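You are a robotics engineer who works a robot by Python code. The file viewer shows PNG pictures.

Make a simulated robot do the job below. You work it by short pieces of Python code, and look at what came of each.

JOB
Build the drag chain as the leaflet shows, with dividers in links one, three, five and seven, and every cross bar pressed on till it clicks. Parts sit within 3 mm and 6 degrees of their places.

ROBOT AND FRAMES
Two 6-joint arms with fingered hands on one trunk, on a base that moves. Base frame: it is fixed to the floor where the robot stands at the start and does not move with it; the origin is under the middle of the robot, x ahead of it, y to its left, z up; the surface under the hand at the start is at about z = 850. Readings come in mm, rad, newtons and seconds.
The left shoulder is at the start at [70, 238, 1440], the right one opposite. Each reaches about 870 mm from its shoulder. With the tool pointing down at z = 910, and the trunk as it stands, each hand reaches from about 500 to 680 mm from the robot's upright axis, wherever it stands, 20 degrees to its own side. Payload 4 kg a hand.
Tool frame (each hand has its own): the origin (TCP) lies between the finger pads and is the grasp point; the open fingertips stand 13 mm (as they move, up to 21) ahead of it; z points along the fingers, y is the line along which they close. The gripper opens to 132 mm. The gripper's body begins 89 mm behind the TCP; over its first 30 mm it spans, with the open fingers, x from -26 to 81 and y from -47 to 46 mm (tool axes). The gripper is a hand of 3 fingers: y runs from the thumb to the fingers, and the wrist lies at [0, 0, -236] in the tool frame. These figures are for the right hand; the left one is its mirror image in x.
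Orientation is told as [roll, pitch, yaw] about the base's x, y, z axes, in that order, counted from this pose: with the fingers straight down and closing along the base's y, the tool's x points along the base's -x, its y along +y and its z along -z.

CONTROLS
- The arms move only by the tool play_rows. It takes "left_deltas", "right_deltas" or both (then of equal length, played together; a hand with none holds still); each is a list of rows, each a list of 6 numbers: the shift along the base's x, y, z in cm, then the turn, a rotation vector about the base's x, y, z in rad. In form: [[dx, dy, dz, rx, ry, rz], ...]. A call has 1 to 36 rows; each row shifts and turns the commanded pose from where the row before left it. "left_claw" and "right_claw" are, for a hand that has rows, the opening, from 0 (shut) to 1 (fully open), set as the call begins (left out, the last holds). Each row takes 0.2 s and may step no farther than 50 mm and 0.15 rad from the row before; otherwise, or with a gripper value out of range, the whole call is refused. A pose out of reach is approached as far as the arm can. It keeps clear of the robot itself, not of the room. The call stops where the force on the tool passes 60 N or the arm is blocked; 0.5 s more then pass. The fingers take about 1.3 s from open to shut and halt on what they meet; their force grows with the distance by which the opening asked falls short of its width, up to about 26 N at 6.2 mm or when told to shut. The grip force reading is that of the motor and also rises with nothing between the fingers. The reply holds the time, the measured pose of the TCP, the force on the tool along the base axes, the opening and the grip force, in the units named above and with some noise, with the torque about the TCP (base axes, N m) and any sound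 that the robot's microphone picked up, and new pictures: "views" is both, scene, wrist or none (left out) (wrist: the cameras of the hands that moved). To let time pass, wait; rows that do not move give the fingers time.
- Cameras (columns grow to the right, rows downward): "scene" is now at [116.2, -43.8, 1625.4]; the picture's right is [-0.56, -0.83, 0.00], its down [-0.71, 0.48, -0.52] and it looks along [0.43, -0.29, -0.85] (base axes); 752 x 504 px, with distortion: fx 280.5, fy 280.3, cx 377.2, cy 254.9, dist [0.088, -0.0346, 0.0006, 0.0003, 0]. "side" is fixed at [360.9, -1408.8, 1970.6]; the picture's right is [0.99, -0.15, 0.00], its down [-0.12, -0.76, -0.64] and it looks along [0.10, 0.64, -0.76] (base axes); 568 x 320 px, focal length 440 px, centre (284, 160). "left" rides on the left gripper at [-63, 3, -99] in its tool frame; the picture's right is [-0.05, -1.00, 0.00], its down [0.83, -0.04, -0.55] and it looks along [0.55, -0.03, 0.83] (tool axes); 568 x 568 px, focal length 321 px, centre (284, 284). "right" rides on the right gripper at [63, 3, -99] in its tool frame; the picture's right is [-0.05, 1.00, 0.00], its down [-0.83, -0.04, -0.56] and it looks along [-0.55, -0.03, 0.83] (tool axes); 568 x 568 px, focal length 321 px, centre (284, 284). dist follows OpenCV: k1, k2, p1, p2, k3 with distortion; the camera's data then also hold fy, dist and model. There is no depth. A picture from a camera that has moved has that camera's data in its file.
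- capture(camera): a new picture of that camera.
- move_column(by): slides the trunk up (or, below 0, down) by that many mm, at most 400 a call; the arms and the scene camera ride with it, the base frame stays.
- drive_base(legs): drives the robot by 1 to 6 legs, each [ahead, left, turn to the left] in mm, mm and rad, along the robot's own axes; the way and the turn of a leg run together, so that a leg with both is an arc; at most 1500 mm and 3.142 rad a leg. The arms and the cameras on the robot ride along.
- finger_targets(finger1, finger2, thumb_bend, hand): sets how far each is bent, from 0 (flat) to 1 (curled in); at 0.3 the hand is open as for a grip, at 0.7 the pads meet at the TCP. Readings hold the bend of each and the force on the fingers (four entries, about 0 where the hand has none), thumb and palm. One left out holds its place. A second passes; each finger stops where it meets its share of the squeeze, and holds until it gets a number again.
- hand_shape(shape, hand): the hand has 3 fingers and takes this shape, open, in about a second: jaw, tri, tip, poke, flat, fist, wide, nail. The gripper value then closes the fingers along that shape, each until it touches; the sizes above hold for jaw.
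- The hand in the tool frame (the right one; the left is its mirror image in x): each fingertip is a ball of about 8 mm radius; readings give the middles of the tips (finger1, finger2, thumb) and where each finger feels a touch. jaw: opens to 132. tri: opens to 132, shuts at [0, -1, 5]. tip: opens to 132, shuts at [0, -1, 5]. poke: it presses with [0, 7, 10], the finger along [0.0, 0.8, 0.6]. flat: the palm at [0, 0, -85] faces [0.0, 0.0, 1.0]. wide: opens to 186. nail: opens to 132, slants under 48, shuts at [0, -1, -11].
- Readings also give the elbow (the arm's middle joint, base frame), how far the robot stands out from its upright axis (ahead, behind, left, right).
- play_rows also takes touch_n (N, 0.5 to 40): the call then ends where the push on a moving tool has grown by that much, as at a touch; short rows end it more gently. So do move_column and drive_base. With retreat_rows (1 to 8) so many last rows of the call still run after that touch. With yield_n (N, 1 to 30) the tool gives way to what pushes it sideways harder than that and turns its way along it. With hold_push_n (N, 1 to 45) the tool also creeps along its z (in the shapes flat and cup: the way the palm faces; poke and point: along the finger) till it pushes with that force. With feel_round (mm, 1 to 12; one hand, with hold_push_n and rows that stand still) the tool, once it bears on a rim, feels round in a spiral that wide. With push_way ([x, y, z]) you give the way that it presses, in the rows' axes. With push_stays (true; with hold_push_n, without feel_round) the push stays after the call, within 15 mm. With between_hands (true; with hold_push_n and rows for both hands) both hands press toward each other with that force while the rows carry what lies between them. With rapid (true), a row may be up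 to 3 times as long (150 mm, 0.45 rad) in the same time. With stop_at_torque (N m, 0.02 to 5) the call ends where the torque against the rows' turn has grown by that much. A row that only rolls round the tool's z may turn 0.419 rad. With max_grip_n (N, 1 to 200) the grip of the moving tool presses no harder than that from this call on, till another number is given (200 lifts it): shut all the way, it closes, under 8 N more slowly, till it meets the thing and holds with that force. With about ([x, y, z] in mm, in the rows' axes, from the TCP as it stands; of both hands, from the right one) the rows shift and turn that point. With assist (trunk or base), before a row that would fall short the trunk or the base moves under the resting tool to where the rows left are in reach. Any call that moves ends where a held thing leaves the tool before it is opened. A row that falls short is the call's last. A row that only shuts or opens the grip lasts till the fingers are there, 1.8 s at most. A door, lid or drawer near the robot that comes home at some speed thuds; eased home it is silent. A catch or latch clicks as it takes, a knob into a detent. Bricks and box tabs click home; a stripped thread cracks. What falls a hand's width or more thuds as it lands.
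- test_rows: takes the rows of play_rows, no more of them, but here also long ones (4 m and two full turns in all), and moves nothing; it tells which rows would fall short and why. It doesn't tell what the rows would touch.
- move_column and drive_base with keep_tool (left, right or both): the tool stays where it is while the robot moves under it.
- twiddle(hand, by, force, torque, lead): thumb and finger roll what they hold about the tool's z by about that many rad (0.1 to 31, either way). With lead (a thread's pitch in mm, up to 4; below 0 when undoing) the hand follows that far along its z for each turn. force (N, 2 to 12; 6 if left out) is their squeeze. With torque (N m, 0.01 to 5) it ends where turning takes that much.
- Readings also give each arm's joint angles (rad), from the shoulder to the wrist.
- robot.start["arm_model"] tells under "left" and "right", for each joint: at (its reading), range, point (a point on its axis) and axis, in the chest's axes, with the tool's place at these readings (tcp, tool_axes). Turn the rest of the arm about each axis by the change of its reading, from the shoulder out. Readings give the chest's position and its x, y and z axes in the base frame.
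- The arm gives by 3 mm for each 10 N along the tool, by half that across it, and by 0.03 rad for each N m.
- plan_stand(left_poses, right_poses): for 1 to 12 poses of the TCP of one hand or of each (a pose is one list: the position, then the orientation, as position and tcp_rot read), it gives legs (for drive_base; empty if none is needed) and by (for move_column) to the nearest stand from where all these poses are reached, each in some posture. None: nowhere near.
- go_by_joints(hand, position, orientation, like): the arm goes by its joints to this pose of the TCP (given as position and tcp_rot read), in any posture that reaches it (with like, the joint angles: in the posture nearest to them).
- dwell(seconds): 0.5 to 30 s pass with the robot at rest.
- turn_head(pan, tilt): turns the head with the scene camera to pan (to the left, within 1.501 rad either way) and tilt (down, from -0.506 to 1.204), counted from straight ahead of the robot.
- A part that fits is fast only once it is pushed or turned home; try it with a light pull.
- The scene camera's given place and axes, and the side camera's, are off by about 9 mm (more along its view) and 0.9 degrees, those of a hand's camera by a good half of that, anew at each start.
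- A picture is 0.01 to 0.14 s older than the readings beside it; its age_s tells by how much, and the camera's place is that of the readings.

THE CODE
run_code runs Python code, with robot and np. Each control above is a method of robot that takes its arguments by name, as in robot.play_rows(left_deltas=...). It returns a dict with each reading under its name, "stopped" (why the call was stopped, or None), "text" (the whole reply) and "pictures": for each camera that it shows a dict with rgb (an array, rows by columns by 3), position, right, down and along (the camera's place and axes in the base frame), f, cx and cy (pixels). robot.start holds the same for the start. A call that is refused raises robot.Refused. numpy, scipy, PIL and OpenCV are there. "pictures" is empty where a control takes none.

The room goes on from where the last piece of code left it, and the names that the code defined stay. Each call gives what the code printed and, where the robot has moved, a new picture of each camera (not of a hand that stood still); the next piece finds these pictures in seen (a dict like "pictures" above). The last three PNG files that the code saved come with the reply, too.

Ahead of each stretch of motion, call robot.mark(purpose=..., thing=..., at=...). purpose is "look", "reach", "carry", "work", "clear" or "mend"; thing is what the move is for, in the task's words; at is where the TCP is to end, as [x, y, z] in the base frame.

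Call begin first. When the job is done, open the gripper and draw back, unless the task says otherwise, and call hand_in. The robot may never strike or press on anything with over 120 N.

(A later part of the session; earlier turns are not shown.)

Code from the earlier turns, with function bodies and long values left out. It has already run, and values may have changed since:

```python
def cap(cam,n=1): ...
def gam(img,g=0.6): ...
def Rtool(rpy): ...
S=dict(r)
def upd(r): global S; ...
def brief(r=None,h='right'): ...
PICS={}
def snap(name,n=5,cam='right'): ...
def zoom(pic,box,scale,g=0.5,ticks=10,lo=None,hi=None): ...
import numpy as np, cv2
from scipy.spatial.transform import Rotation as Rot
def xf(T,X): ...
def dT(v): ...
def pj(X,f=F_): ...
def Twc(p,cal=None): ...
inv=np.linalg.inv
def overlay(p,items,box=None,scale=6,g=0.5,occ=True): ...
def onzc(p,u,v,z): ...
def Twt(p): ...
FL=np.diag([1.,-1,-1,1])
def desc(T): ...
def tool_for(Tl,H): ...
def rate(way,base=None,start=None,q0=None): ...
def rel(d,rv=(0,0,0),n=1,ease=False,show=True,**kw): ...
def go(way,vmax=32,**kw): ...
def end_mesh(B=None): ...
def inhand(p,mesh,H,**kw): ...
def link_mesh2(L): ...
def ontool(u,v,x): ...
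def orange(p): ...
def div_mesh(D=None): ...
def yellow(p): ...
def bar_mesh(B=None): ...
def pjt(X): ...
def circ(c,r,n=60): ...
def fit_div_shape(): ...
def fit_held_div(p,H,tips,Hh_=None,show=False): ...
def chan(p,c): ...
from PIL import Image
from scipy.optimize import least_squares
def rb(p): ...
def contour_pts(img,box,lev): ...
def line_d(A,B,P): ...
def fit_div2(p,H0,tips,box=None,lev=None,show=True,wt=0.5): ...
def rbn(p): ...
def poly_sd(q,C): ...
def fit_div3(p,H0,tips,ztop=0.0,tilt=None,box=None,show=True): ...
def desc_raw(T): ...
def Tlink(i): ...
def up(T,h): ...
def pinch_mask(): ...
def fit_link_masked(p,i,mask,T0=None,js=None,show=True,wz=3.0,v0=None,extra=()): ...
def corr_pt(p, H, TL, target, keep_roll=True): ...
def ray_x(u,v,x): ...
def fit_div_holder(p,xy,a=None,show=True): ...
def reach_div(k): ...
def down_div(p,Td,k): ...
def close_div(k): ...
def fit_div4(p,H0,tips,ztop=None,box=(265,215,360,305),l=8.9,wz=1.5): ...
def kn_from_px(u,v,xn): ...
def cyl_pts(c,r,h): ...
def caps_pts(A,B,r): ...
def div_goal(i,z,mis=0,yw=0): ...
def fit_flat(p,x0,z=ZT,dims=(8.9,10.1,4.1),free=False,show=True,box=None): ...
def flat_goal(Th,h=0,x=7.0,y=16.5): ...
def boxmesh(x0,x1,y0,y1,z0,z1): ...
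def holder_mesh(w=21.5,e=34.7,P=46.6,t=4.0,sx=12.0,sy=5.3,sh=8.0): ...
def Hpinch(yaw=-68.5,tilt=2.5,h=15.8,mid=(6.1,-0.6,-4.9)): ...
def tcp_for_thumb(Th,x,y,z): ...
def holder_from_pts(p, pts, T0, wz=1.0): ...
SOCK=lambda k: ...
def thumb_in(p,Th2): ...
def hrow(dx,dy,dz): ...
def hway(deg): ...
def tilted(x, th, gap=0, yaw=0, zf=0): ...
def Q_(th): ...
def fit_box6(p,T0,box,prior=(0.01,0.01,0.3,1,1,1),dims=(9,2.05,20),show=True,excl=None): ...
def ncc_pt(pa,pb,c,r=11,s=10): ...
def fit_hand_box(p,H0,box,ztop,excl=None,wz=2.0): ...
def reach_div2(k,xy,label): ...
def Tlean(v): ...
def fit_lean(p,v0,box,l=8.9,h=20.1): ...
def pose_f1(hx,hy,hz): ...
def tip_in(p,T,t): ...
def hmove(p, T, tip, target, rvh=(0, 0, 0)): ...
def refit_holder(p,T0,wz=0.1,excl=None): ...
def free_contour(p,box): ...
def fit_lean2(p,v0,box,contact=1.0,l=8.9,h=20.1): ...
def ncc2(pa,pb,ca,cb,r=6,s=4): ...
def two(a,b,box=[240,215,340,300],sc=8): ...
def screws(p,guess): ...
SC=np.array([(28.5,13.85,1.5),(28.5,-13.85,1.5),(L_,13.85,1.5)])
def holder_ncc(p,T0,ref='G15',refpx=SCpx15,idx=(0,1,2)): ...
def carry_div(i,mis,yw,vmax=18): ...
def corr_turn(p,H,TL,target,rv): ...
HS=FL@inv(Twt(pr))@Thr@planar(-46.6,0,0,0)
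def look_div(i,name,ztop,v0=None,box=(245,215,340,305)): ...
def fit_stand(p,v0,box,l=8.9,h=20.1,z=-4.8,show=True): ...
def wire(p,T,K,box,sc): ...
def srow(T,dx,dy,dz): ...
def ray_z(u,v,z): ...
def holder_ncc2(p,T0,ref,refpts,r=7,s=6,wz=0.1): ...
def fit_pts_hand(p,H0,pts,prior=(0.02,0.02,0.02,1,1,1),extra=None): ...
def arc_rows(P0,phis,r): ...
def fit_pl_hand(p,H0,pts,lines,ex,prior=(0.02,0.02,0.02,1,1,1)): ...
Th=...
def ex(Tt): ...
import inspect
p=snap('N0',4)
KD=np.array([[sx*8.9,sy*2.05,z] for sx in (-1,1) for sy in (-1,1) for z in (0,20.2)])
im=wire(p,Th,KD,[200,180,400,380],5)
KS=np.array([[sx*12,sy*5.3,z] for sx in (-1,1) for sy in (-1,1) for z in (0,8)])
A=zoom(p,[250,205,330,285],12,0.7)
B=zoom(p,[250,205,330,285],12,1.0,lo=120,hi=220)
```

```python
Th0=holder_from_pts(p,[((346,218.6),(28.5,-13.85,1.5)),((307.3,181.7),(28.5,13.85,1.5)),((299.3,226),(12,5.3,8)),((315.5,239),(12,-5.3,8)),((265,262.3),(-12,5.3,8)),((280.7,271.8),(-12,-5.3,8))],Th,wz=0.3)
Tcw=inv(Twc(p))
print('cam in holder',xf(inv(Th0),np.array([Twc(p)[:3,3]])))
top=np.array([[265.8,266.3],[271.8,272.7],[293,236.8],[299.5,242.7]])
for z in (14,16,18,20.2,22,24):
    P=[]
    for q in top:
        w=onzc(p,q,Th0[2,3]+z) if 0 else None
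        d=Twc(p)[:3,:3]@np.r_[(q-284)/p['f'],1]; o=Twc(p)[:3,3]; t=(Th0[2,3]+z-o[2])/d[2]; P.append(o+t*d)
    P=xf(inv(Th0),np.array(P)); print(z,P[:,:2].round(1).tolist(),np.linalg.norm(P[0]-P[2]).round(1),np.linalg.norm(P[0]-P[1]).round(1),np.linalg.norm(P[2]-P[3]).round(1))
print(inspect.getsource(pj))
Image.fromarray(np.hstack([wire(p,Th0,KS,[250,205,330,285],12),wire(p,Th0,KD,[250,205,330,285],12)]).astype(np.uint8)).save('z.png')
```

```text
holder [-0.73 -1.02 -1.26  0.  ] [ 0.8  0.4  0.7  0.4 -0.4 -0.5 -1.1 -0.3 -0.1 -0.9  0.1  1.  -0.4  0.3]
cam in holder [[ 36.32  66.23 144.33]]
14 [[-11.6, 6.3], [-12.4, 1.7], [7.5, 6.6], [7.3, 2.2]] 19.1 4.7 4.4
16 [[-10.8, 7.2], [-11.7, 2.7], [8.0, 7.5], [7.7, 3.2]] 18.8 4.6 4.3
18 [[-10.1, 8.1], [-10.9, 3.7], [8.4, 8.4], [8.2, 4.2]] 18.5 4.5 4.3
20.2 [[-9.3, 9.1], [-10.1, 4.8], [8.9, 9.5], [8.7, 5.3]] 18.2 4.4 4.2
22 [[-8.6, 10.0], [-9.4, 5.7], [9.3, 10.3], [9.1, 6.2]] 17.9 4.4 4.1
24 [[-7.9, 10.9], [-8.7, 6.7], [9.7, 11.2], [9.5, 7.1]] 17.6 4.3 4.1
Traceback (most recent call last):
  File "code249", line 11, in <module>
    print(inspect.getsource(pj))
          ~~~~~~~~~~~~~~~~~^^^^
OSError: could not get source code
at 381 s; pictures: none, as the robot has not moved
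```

```python
def fitdiv_pts(p,Th0,pts,lines,v0,w=None):
    Tcw=inv(Twc(p))
    def f(v):
        T=Tcw@Th0@dT(v); r=[]
        for q,X in pts: r+=list(pj(xf(T,np.array([X],float)))[0]-q)
        for q,X,Y in lines:
            a,b=pj(xf(T,np.array([X,Y],float))); d=(b-a)/np.linalg.norm(b-a); r.append(np.cross(d,np.array(q)-a))
        if w: r+=w(v)
        return np.array(r)
    o=least_squares(f,v0,x_scale=[1,1,1,.03,.03,.03]); return o
l,t,Hh=8.9,2.05,20.2
pts=[(top[0],(-l,t,Hh)),(top[1],(-l,-t,Hh)),(top[2],(l,t,Hh)),(top[3],(l,-t,Hh))]
lines=[((300.7,231),(l,t,Hh),(l,t,0)),((307,237.2),(l,-t,Hh),(l,-t,0))]
ims=[]
for zf in (0.5,2,4,6):
    o=fitdiv_pts(p,Th0,pts,lines,np.array([0,0,zf,-.3,0,0]),lambda v:[(v[2]-zf)*3])
    print(zf,o.x[:3].round(1),np.rad2deg(o.x[3:]).round(1),o.fun.round(1)); ims.append(wire(p,Th0@dT(o.x),KD,[250,205,330,285],6))
ims2=wire(p,Th0,KS,[250,205,330,285],12)
Image.fromarray(np.hstack([np.vstack([np.hstack(ims[:2]),np.hstack(ims[2:])]),ims2]).astype(np.uint8)).save('z.png')
```

```text
0.5 [-2.1 -3.   0.6] [-26.7   3.7   0.3] [ 0.2 -0.5  0.8 -0.7 -0.6  0.2 -0.3  0.7 -0.7  0.8  0.2]
2 [-1.5 -2.3  2. ] [-26.8   3.2   0.5] [-0.  -0.3  0.7 -0.5 -0.5  0.  -0.1  0.6 -0.6  0.6  0.1]
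4 [-0.6 -1.5  4. ] [-27.    2.3   0.7] [-0.2 -0.2  0.5 -0.2 -0.4 -0.2  0.1  0.5 -0.5  0.5  0.1]
6 [ 0.5 -0.6  6. ] [-27.3   0.5   1.1] [-0.4 -0.1  0.5 -0.1 -0.3 -0.4  0.3  0.5 -0.2  0.2  0. ]
at 381 s; pictures: z.png
```

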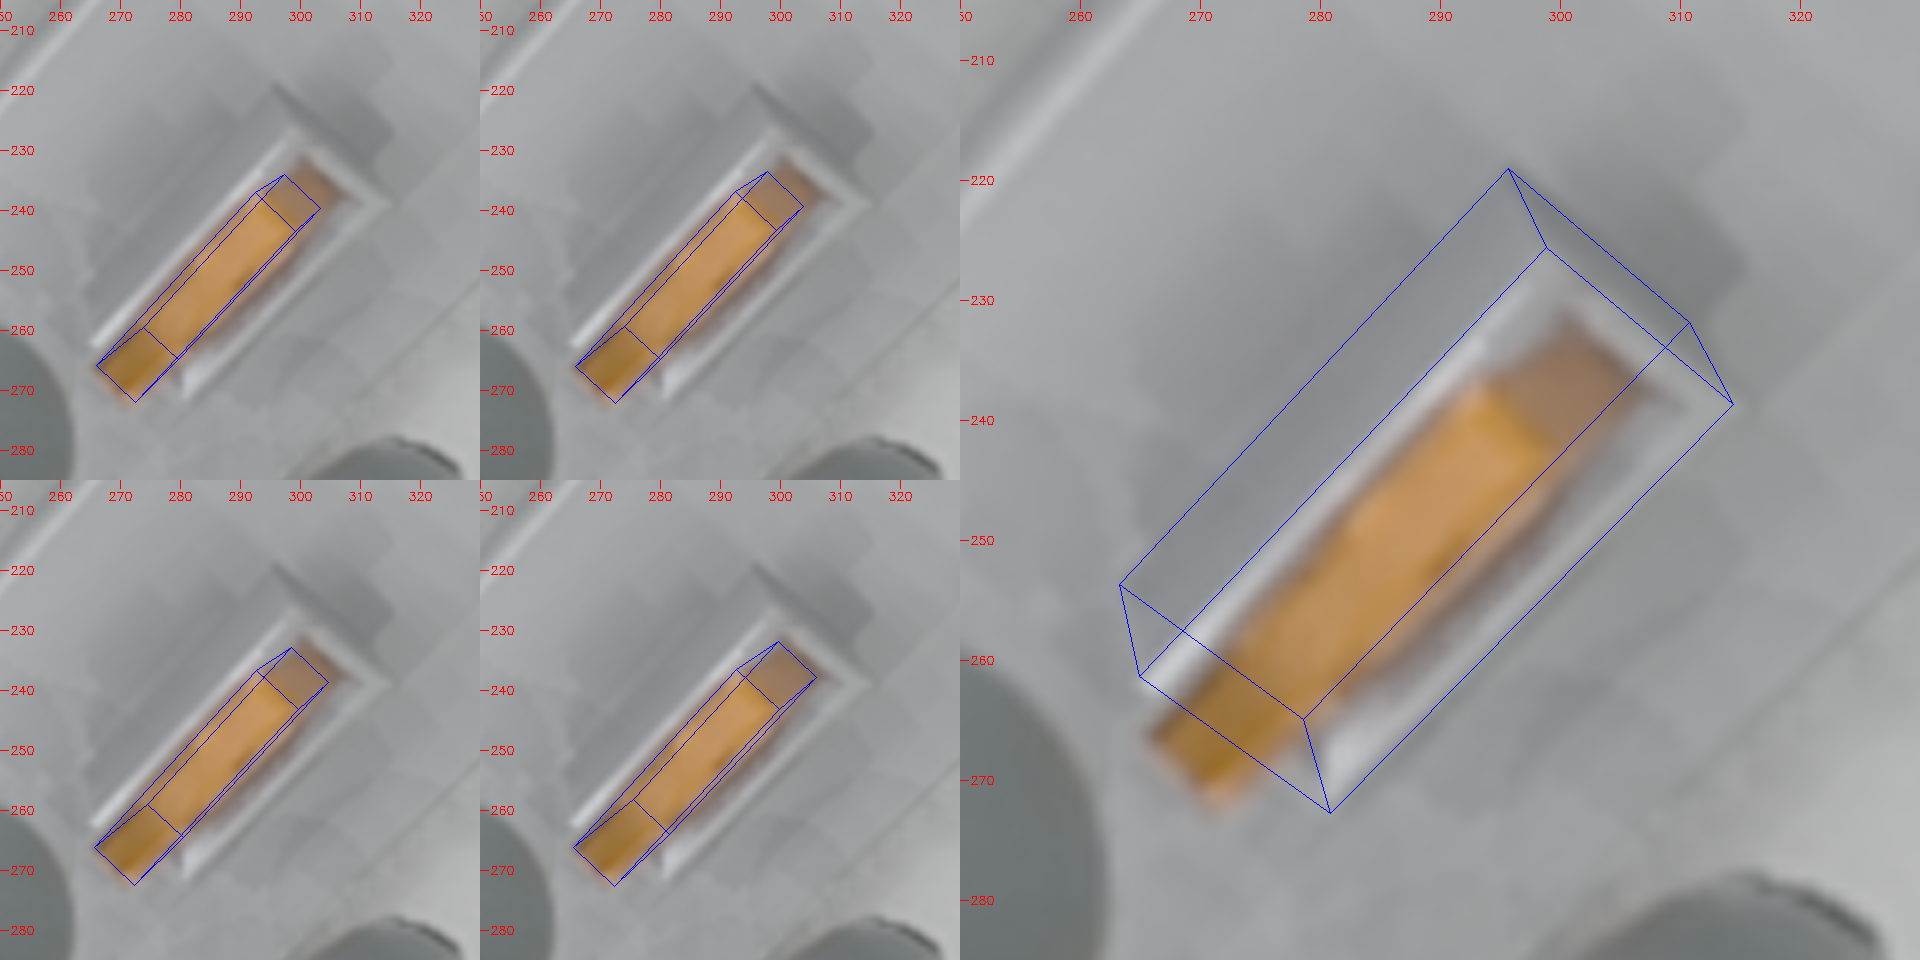

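```python
ks=list(PICS.keys()); print(ks[-8:])
ims=[]
for k in ks[-5:-1]:
    q=PICS[k]; ims.append(zoom(q,[240,215,340,315],5,0.7)); s=q['S']; print(k,s['right_position'],s['right_tcp_rot'],s['right_force'],s['right_finger forces'],s['right_fingertips'])
Image.fromarray(np.hstack(ims).astype(np.uint8)).save('z.png')
for t_ in S['right_fingertips']: print(tip_in(p,Th0,t_))
```

```text
['H11', 'H12', 'H13', 'H14', 'H15', 'H16', 'H17', 'N0']
H14 [308.1, -647.4, 879.6] [0.087, -0.065, -0.951] [-0.5, -0.2, -0.2] [0.0, 5.2, 0.1, 0.0, 5.3, 0.0] [[11.4, 82.9, 2.3], [-11.9, 7.8, 3.9], [0.5, -3.1, 0.8]]
H15 [309.9, -646.4, 877.4] [0.164, 0.005, -0.952] [0.8, 0.9, 0.0] [0.1, 2.0, 0.0, 0.0, 0.4, 0.0] [[11.4, 82.9, 2.3], [-12.2, 4.1, 2.0], [0.5, -11.9, 5.2]]
H16 [307.7, -647.3, 878.1] [0.164, 0.005, -0.952] [0.3, -0.3, 0.7] [0.0, 0.0, 0.1, 0.0, 0.0, 0.1] [[11.4, 82.9, 2.3], [-12.2, 9.5, 4.5], [0.8, -20.2, 5.0]]
H17 [309.2, -648.3, 898.1] [0.16, 0.005, -0.952] [0.6, -0.9, 0.7] [0.0, 0.0, 0.0, 0.1, 0.0, 0.1] [[11.4, 82.9, 2.3], [-12.7, 10.8, 6.0], [-0.4, -18.5, 5.0]]
[ 66.4 -40.8  54.9]
[-1.1 -9.  39.7]
[-13.5  20.1  36.1]
at 381 s; pictures: z.png
```

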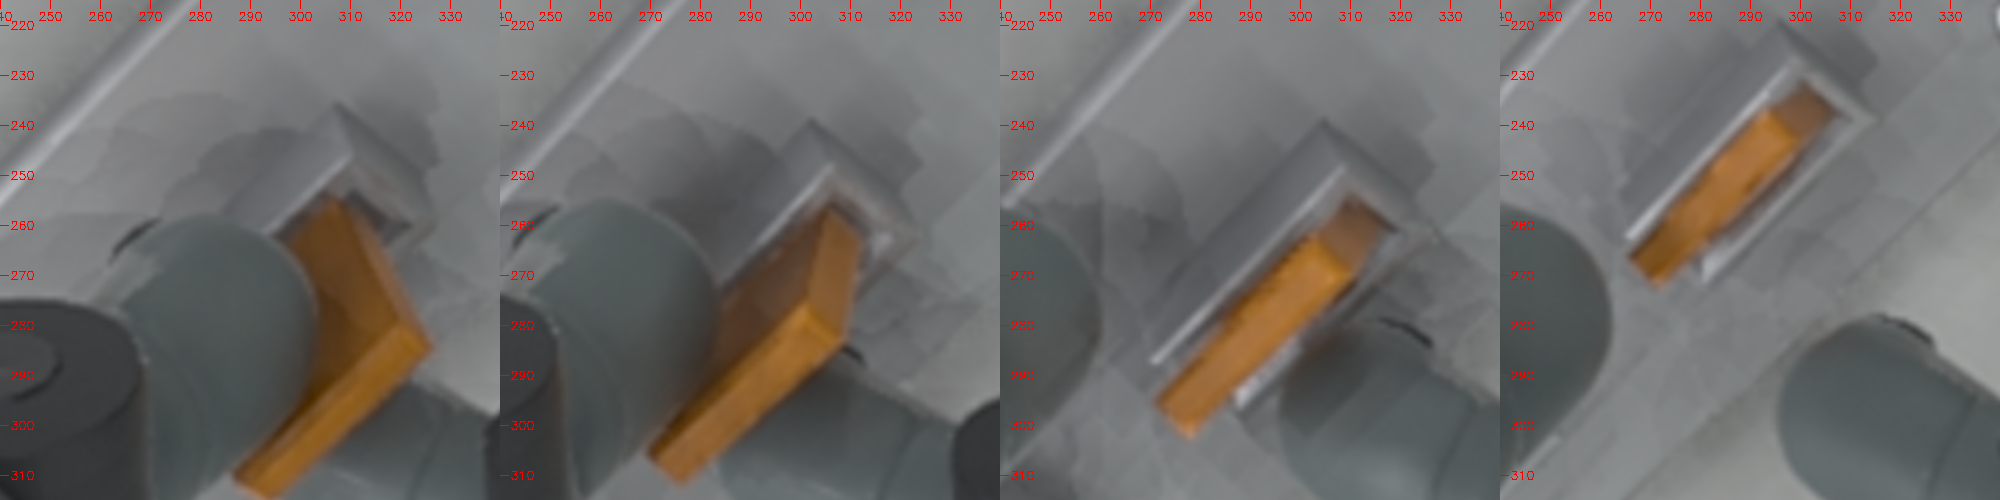

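```python
Th=Th0.copy()
g=tool_for(Th,HS)
robot.mark(purpose='mend',thing='divider for link seven',at=list(map(float,g[:3])))
upd(robot.finger_targets(finger1=0.61,finger2=0.28,thumb_bend=0.643,hand='right')); brief(); print(S['right_fingertips'])
p=snap('N1',3)
Rg=Rtool(g[3:]) if 0 else None
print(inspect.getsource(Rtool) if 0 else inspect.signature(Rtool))
for t_ in S['right_fingertips']: print(tip_in(p,Th,t_))
Tg=Th@inv(HS)@FL
print([xf(inv(Th)@Tg,np.array([t_]))[0].round(1) for t_ in S['right_fingertips']])
rvw=Rot.from_matrix(Tg[:3,:3]@Twt(p)[:3,:3].T).as_rotvec(); rvh=Th[:3,:3].T@rvw; print(rvh)
d,rv=hmove(p,Th,S['right_fingertips'][2],[-3,24,21],rvh); print(d,rv)
Image.fromarray(zoom(p,[200,180,400,380],5).astype(np.uint8)).save('z.png')
```

```text
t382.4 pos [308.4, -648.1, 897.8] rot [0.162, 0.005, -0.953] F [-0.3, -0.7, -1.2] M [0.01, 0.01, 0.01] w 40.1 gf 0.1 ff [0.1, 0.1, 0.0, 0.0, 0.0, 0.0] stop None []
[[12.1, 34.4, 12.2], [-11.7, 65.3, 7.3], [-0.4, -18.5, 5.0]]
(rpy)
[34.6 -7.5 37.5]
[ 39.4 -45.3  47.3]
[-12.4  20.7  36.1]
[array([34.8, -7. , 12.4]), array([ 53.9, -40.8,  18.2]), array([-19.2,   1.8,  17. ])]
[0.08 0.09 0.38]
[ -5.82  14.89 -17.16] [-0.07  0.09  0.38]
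at 382 s; pictures: scene, right, side, z.png
```

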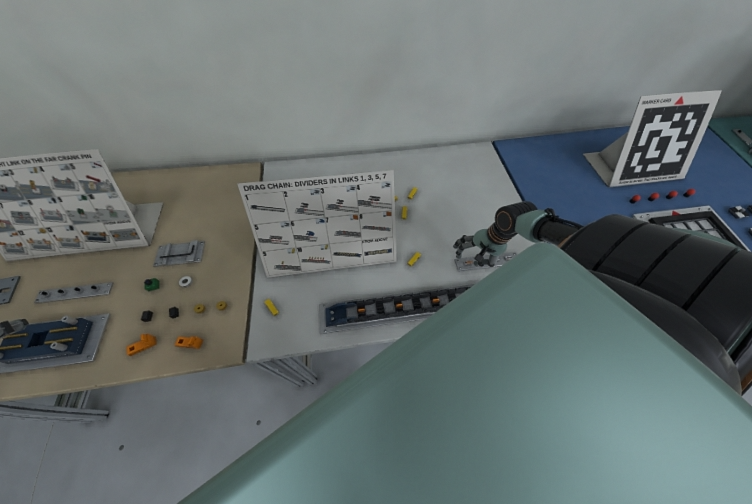

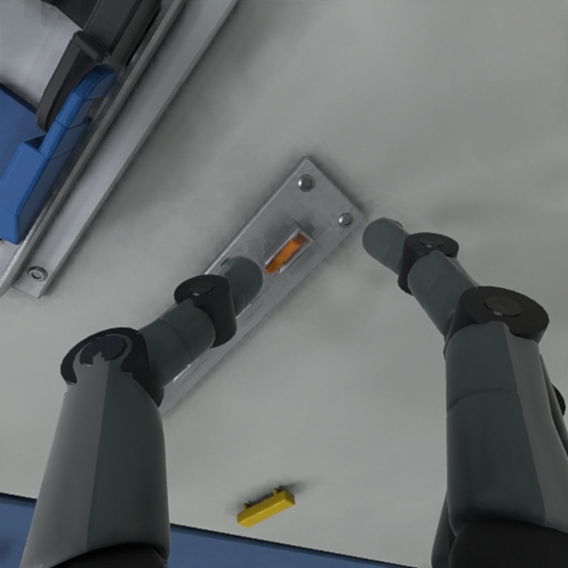

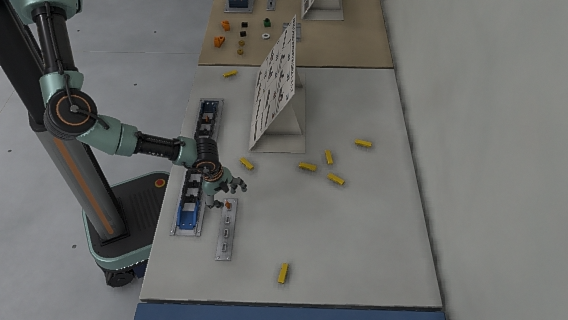

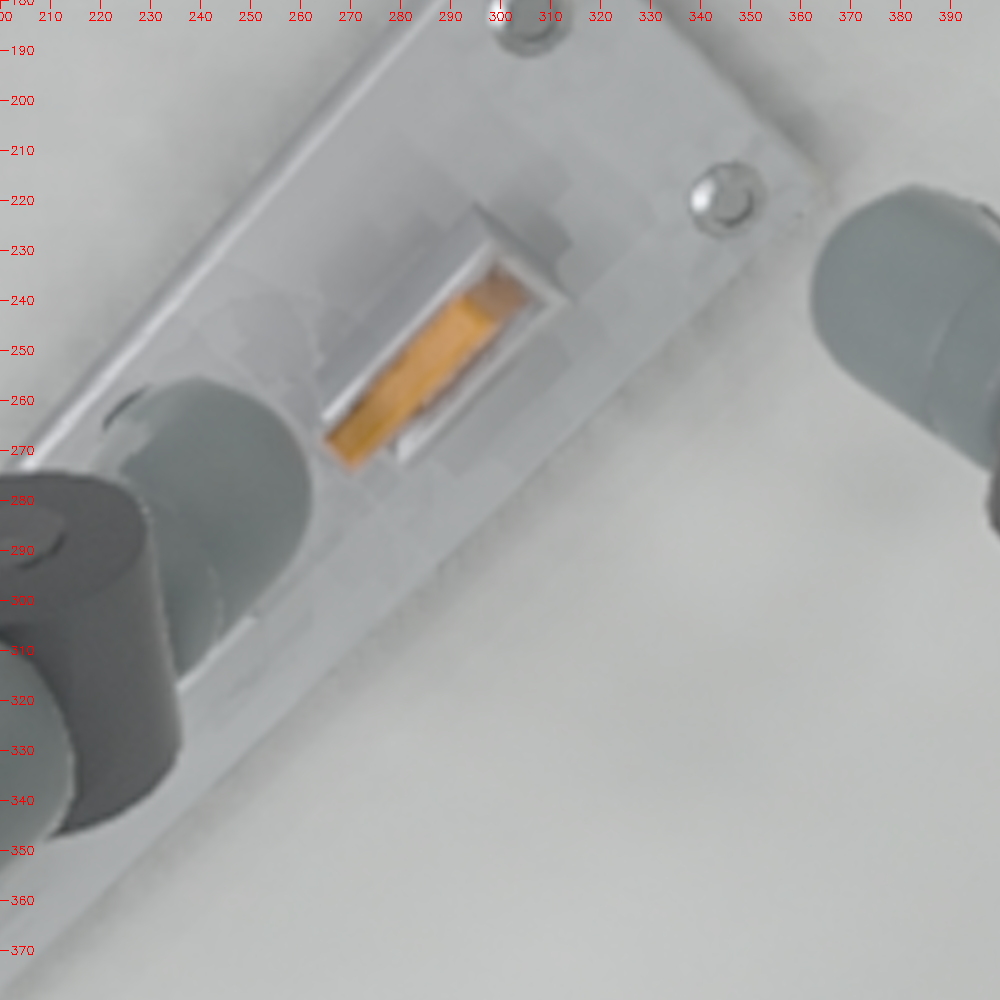

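```python
for k in ['G22','G23','G24','G25']:
    if k in PICS: s=PICS[k]['S']; print(k,s['right_position'],s['right_tcp_rot'],s['right_fingertips'],s['right_finger forces'],{a:b for a,b in s.items() if 'bend' in a and 'right' in a})
print({a:b for a,b in S.items() if 'bend' in a}); print(S['text'])
```

```text
G22 [313.0, -697.0, 876.0] [0.046, 0.024, -0.58] [[12.4, 20.9, 5.8], [-11.2, 75.7, 4.5], [-0.1, -18.9, 4.4]] [0.1, 0.1, 0.0, 0.1, 0.0, 0.1] {'right_bend': [0.62, 0.28, 0.64]}
G23 [312.1, -697.2, 876.4] [0.046, 0.022, -0.582] [[12.4, 20.9, 5.8], [-11.2, 75.7, 4.5], [-0.1, -18.9, 4.4]] [0.1, 0.1, 0.1, 0.0, 0.1, 0.0] {'right_bend': [0.62, 0.28, 0.64]}
G24 [312.1, -697.4, 876.6] [0.046, 0.023, -0.581] [[12.4, 15.8, 7.2], [-11.2, 75.7, 4.5], [0.4, -13.7, 3.9]] [2.3, 0.0, 0.0, 0.1, 2.4, 0.0] {'right_bend': [0.65, 0.28, 0.67]}
G25 [312.8, -697.1, 893.8] [0.044, 0.021, -0.58] [[11.8, 14.8, 7.1], [-11.2, 75.7, 4.5], [-0.3, -14.2, 5.3]] [3.6, 0.1, 0.0, 0.0, 3.5, 0.0] {'right_bend': [0.65, 0.28, 0.68]}
{'left_bend': [0.3, 0.3, 0.3], 'right_bend': [0.53, 0.35, 0.64]}
clock: 382.4
left_position: [258.9, 318.3, 1238.7]
left_tcp_rot: [0.002, -0.6, 0.281]
left_force: [-0.6, 0.9, 0.3]
left_mean force: [-0.04, 0.36, -0.02]
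left_moment: [-0.01, 0.0, 0.02]
left_grip_width: 131.9
left_gripper_force: 0.0
left_shape: jaw
left_bend: [0.3, 0.3, 0.3]
left_finger forces: [0.1, 0.0, 0.0, 0.0, 0.0, 0.1]
left_fingertips: [[-11.6, 74.3, 5.3], [12.1, 74.3, 4.8], [-0.3, -74.7, 4.1]]
left_joint angles: [0.143, 0.955, 0.0, 2.142, 0.824, -1.48, 2.032]
left_elbow: [-158.3, 320.9, 1310.4]
right_position: [308.4, -648.1, 897.8]
right_tcp_rot: [0.162, 0.005, -0.953]
right_force: [-0.3, -0.7, -1.2]
right_mean force: [-0.14, -0.01, -0.16]
right_moment: [0.01, 0.01, 0.01]
right_grip_width: 40.1
right_gripper_force: 0.1
right_shape: fingers
right_bend: [0.53, 0.35, 0.64]
right_finger forces: [0.1, 0.1, 0.0, 0.0, 0.0, 0.0]
right_fingertips: [[12.1, 34.4, 12.2], [-11.7, 65.3, 7.3], [-0.4, -18.5, 5.0]]
right_joint angles: [-0.426, 0.948, 0.0, 1.36, 1.152, -0.895, -0.602]
right_elbow: [12.2, -665.7, 1311.1]
trunk travel left (down, up): [-936.0, 4.0]
robot x, y, heading: [-143.6, -189.7, 0.279]
stands out: [552.0, 261.0, 579.0, 623.0]
chest position: [-141.9, -191.3, 1489.7]
chest axes: [[0.9616, 0.2745, -0.0014], [-0.2745, 0.9616, 0.0003], [0.0014, 0.0001, 1.0]]
head pan, tilt: [-0.599, 1.021]
at 382 s; pictures: none, as the robot has not moved
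```

```python
rel(d,rv,n=5,ease=True,touch_n=3,max_grip_n=8)
print(S['right_bend'],S['right_fingertips'])
p=snap('N2',5)
print(pj(xf(inv(Twc(p))@Th,np.array([[28.5,13.85,1.5],[28.5,-13.85,1.5],[12,5.3,8],[12,-5.3,8],[-12,5.3,8],[-12,-5.3,8]]))).round(1))
for t_ in S['right_fingertips']: print(tip_in(p,Th,t_))
Image.fromarray(wire(p,Th,KS,[220,190,400,370],6).astype(np.uint8)).save('z.png')
```

```text
t384.1 pos [302.2, -633.5, 881.9] rot [0.047, 0.023, -0.572] F [-0.4, -0.8, -0.1] M [0.02, 0.01, -0.02] w 28.9 gf 0.0 ff [0.0, 0.0, 0.0, 0.0, 0.0, 0.1] stop None ["right joints allow a turn about the tool's z of: [3.84, -1.92]"]
[0.61, 0.28, 0.64] [[11.6, 22.5, 4.6], [-12.3, 75.8, 4.0], [-0.4, -18.5, 5.0]]
[[320.2 243.1]
 [341.4 289.5]
 [295.2 279.7]
 [304.6 296.9]
 [248.3 299.5]
 [259.  315.5]]
[38.6 19.3 24.6]
[ 78.6 -23.2  27.1]
[-3.8 23.9 22.1]
at 384 s; pictures: scene, right, side, z.png
```

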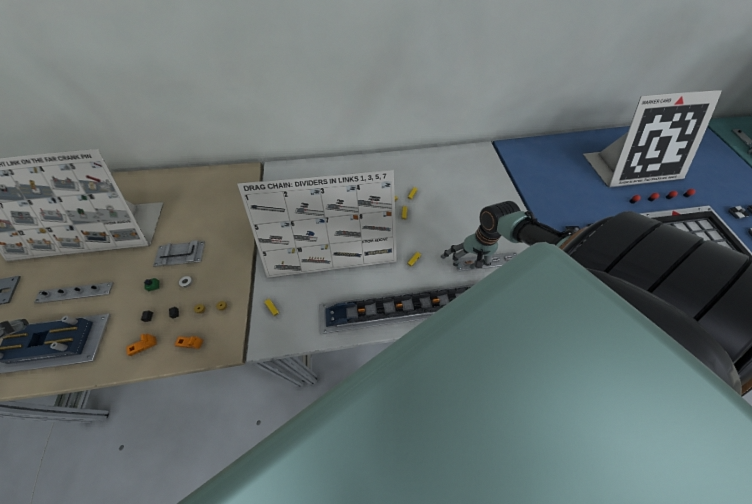

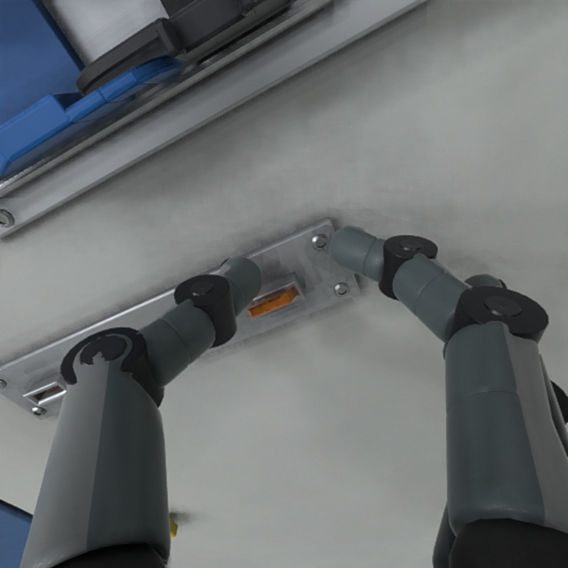

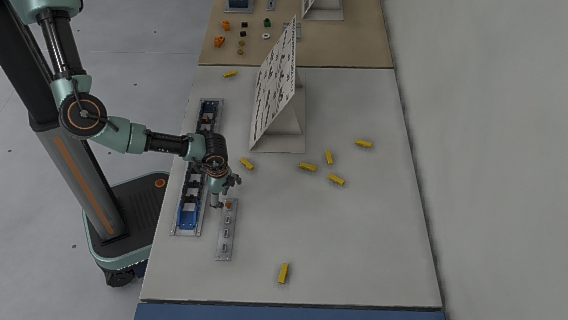

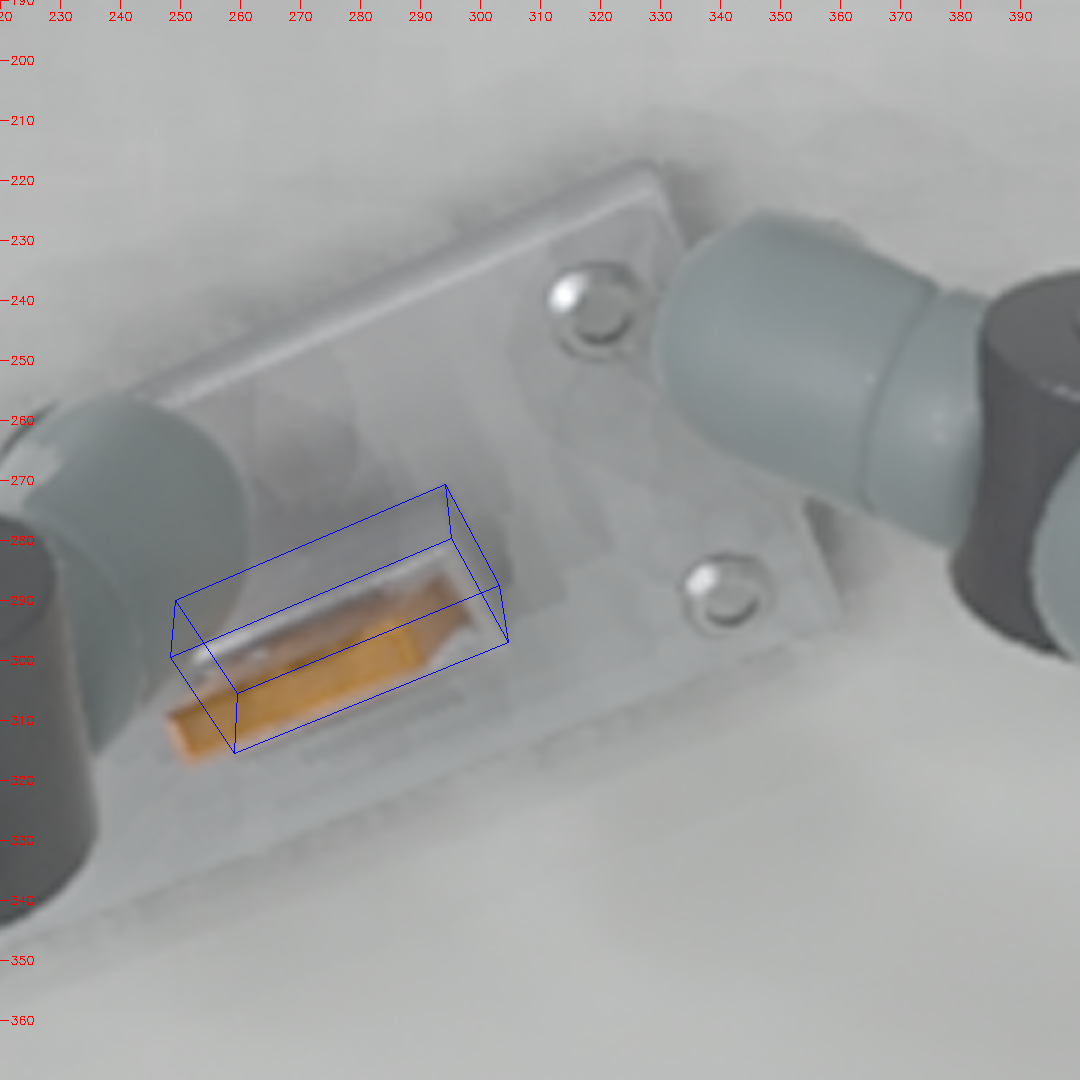

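```python
Th2=holder_from_pts(p,[((341,289.3),(28.5,-13.85,1.5)),((319.8,242),(28.5,13.85,1.5)),((295,279.7),(12,5.3,8)),((249.3,299.5),(-12,5.3,8))],Th,wz=0.5)
top2=np.array([[247.3,309],[251.5,318],[286.5,293.3],[291,302]])
p0=PICS['N0']
def f(v):
    r=[]
    for pp,TT,tp in ((p0,Th0,top),(p,Th2,top2)):
        T=inv(Twc(pp))@TT@dT(v); r+=list((pj(xf(T,np.array([(-l,t,Hh),(-l,-t,Hh),(l,t,Hh),(l,-t,Hh)])))-tp).ravel())
    for pp,TT,ln in ((p0,Th0,lines),(p,Th2,[((294.3,285.7),(l,t,Hh),(l,t,0)),((298.5,294),(l,-t,Hh),(l,-t,0))])):
        T=inv(Twc(pp))@TT@dT(v)
        for q,X,Y in ln:
            a,b=pj(xf(T,np.array([X,Y],float))); d=(b-a)/np.linalg.norm(b-a); r.append(d[0]*(q[1]-a[1])-d[1]*(q[0]-a[0]))
    return np.array(r)
o=least_squares(f,np.array([0,0,5,-.4,0,0]),x_scale=[1,1,1,.03,.03,.03]); print(o.x[:3].round(1),np.rad2deg(o.x[3:]).round(1),o.fun.round(1)); print(xf(dT(o.x),np.array([[0,0,Hh]])))
for t_ in S['right_fingertips']: print(tip_in(p,Th2,t_))
Image.fromarray(np.hstack([zoom(p,[235,265,315,330],12),wire(p,Th2@dT(o.x),KD,[235,265,315,330],12)]).astype(np.uint8)).save('z.png')
```

```text
holder [-0.02 -0.14 -0.5   0.  ] [ 0.3 -0.2  0.3  0.9  0.2 -0.3 -0.8 -0.4 -0.2  0.2]
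[2.2 0.7 8.9] [-27.4  -2.5   1.1] [-1.   0.1 -0.1  0.4 -0.5 -0.1  0.2  1.   0.7 -0.1  0.6  0.   0.4 -0.7  0.1  0.   0.  -0.  -0.2  0.1]
[[ 1.21  9.98 26.77]]
[38.6 19.4 25.1]
[ 78.6 -23.1  27.6]
[-3.8 24.  22.6]
at 384 s; pictures: z.png
```

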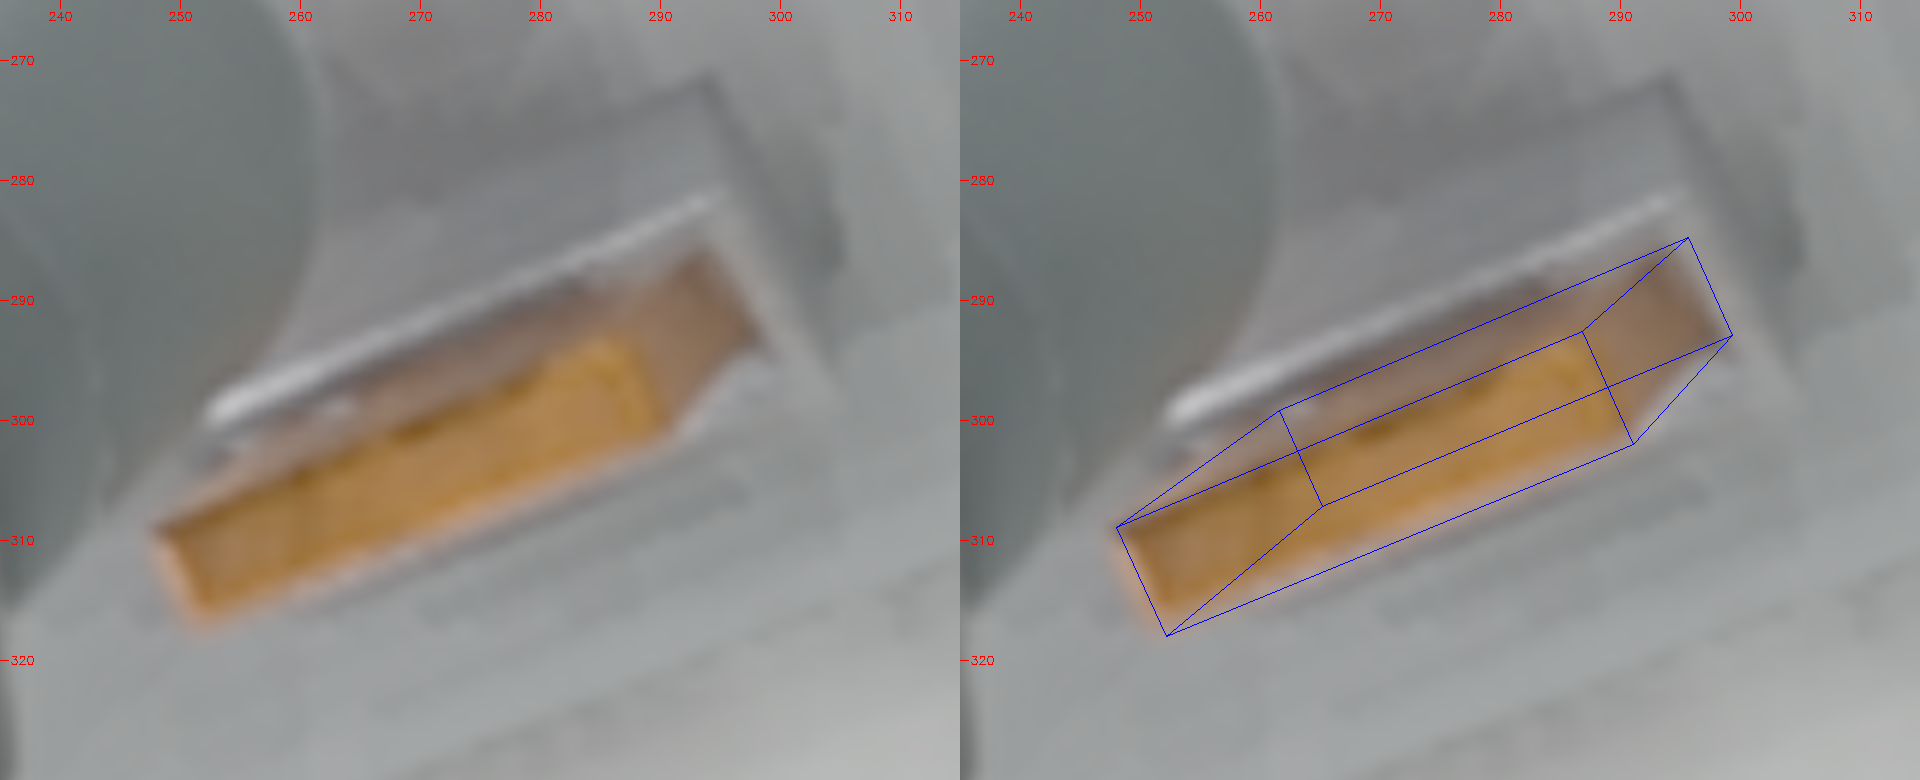

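```python
Th=Th2.copy()
t0=tip_in(p,Th,S['right_fingertips'][2])
rows=[hrow(*(np.array([-1.5,20,21])-t0))]+[hrow(0.1,-1.6,-0.25)]*5
upd(robot.play_rows(right_deltas=rows,touch_n=2.0)); brief()
p=snap('N3',5)
for t_ in S['right_fingertips']: print(tip_in(p,Th,t_))
Image.fromarray(np.hstack([zoom(p,[220,220,360,350],7),wire(p,Th,KD,[220,220,360,350],7)]).astype(np.uint8)).save('z.png')
```

```text
t385.6 pos [315.7, -631.8, 878.5] rot [0.045, 0.023, -0.576] F [0.2, 0.2, -0.4] M [0.01, 0.02, 0.0] w 28.9 gf 0.0 ff [0.1, 0.1, 0.1, 0.1, 0.0, 0.1] stop None ["right joints allow a turn about the tool's z of: [4.014, -1.92]"]
[42.4  6.7 21.8]
[ 82.4 -35.8  24.3]
[ 0.  11.3 19.2]
at 386 s; pictures: scene, right, side, z.png
```

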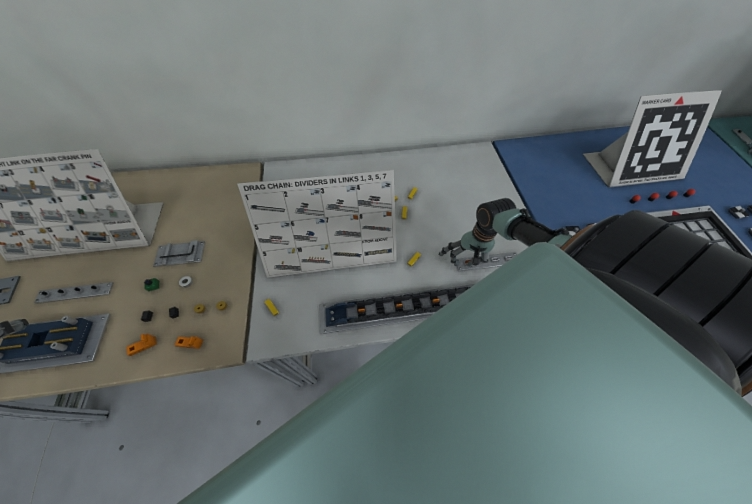

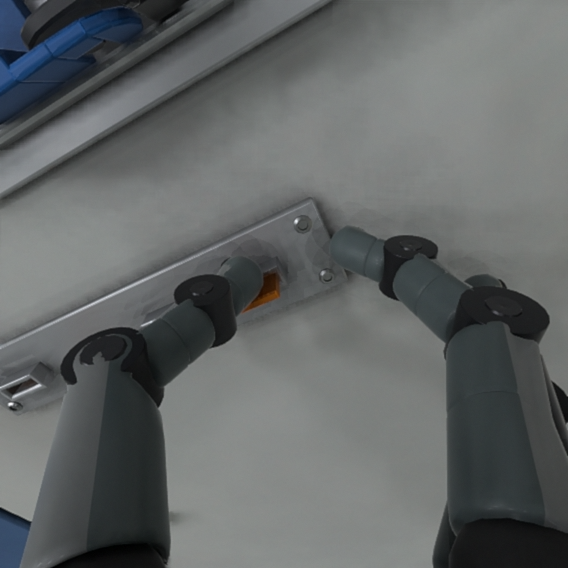

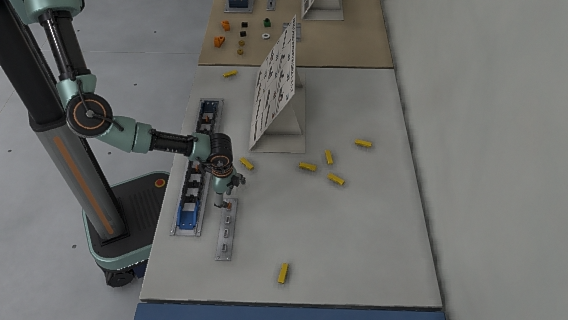

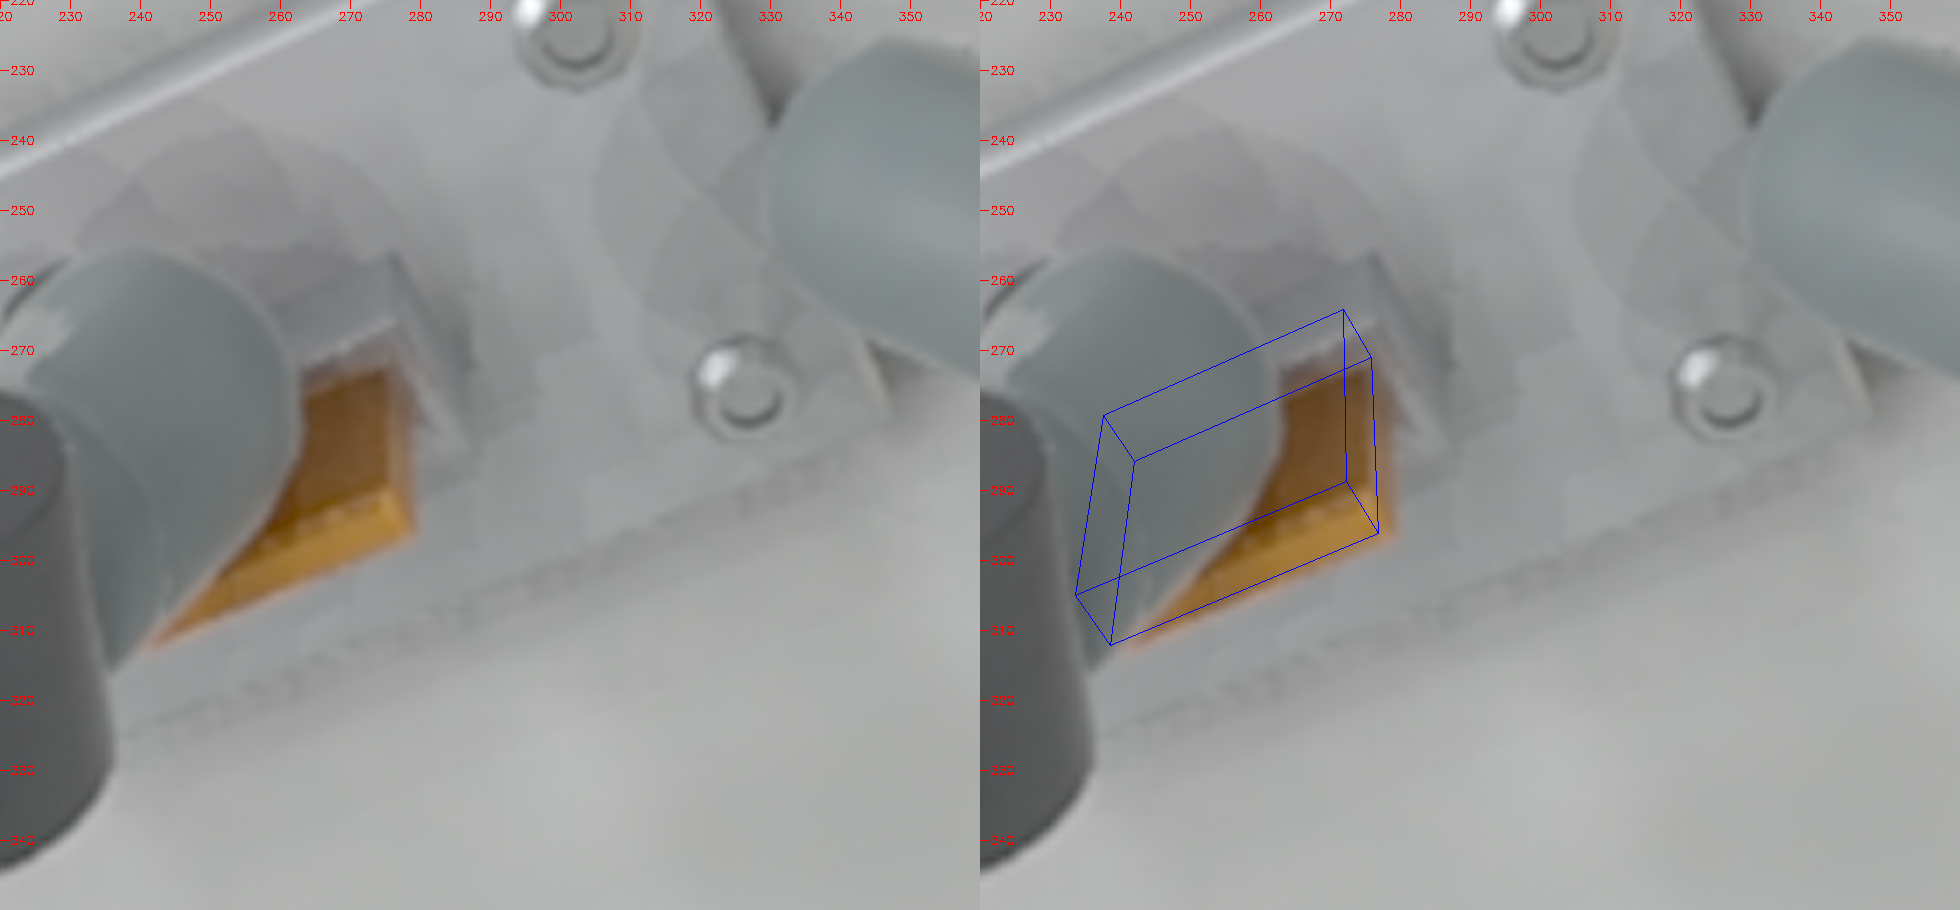

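```python
Th=holder_from_pts(p,[((326.3,275.8),(28.5,-13.85,1.5)),((302.2,224.7),(28.5,13.85,1.5)),((276.3,266),(12,5.3,8)),((275.7,256.2),(12,5.3,0))],Th,wz=0.5)
dfin=Th[:3,:3].T@(Th[:3,3]-(Twt(p)@FL@HS)[:3,3]); print(dfin, tip_in(p,Th,S['right_fingertips'][2])+dfin)
robot.mark(purpose='reach',thing='divider for link seven',at=list(map(float,tool_for(Th,HS)[:3])))
W=np.array([[0,0,0],[-4,2.5,0.3],[-12,2.5,0.3],[dfin[0],0.5,0],[dfin[0]-0.8,-4,dfin[2]*0.5],dfin])
rows=[hrow(*x) for x in np.diff(W,axis=0)]
upd(robot.play_rows(right_deltas=rows,touch_n=3.0)); brief()
p=snap('N4',5); two('G23','N4',box=[230,205,350,310])
for t_ in S['right_fingertips']: print(tip_in(p,Th,t_))
```

```text
holder [ 0.42 -0.04  0.67  0.  ] [ 0.2  0.5  0.   0.9 -0.2 -1.2  0.  -0.2  0.3  0.2]
[-18.86  -9.53  -1.6 ] [-19.26   1.77  16.9 ]
t387.3 pos [321.8, -652.6, 876.2] rot [0.045, 0.023, -0.576] F [0.0, 0.8, 0.4] M [-0.05, -0.03, -0.01] w 28.9 gf 0.1 ff [0.0, 0.0, 0.1, 0.0, 0.1, 0.0] stop None ["right joints allow a turn about the tool's z of: [4.014, -1.92]"]
[21.5 -2.  18.8]
[ 61.5 -44.6  21.3]
[-20.9   2.6  16.2]
at 387 s; pictures: scene, right, side, z.png
```

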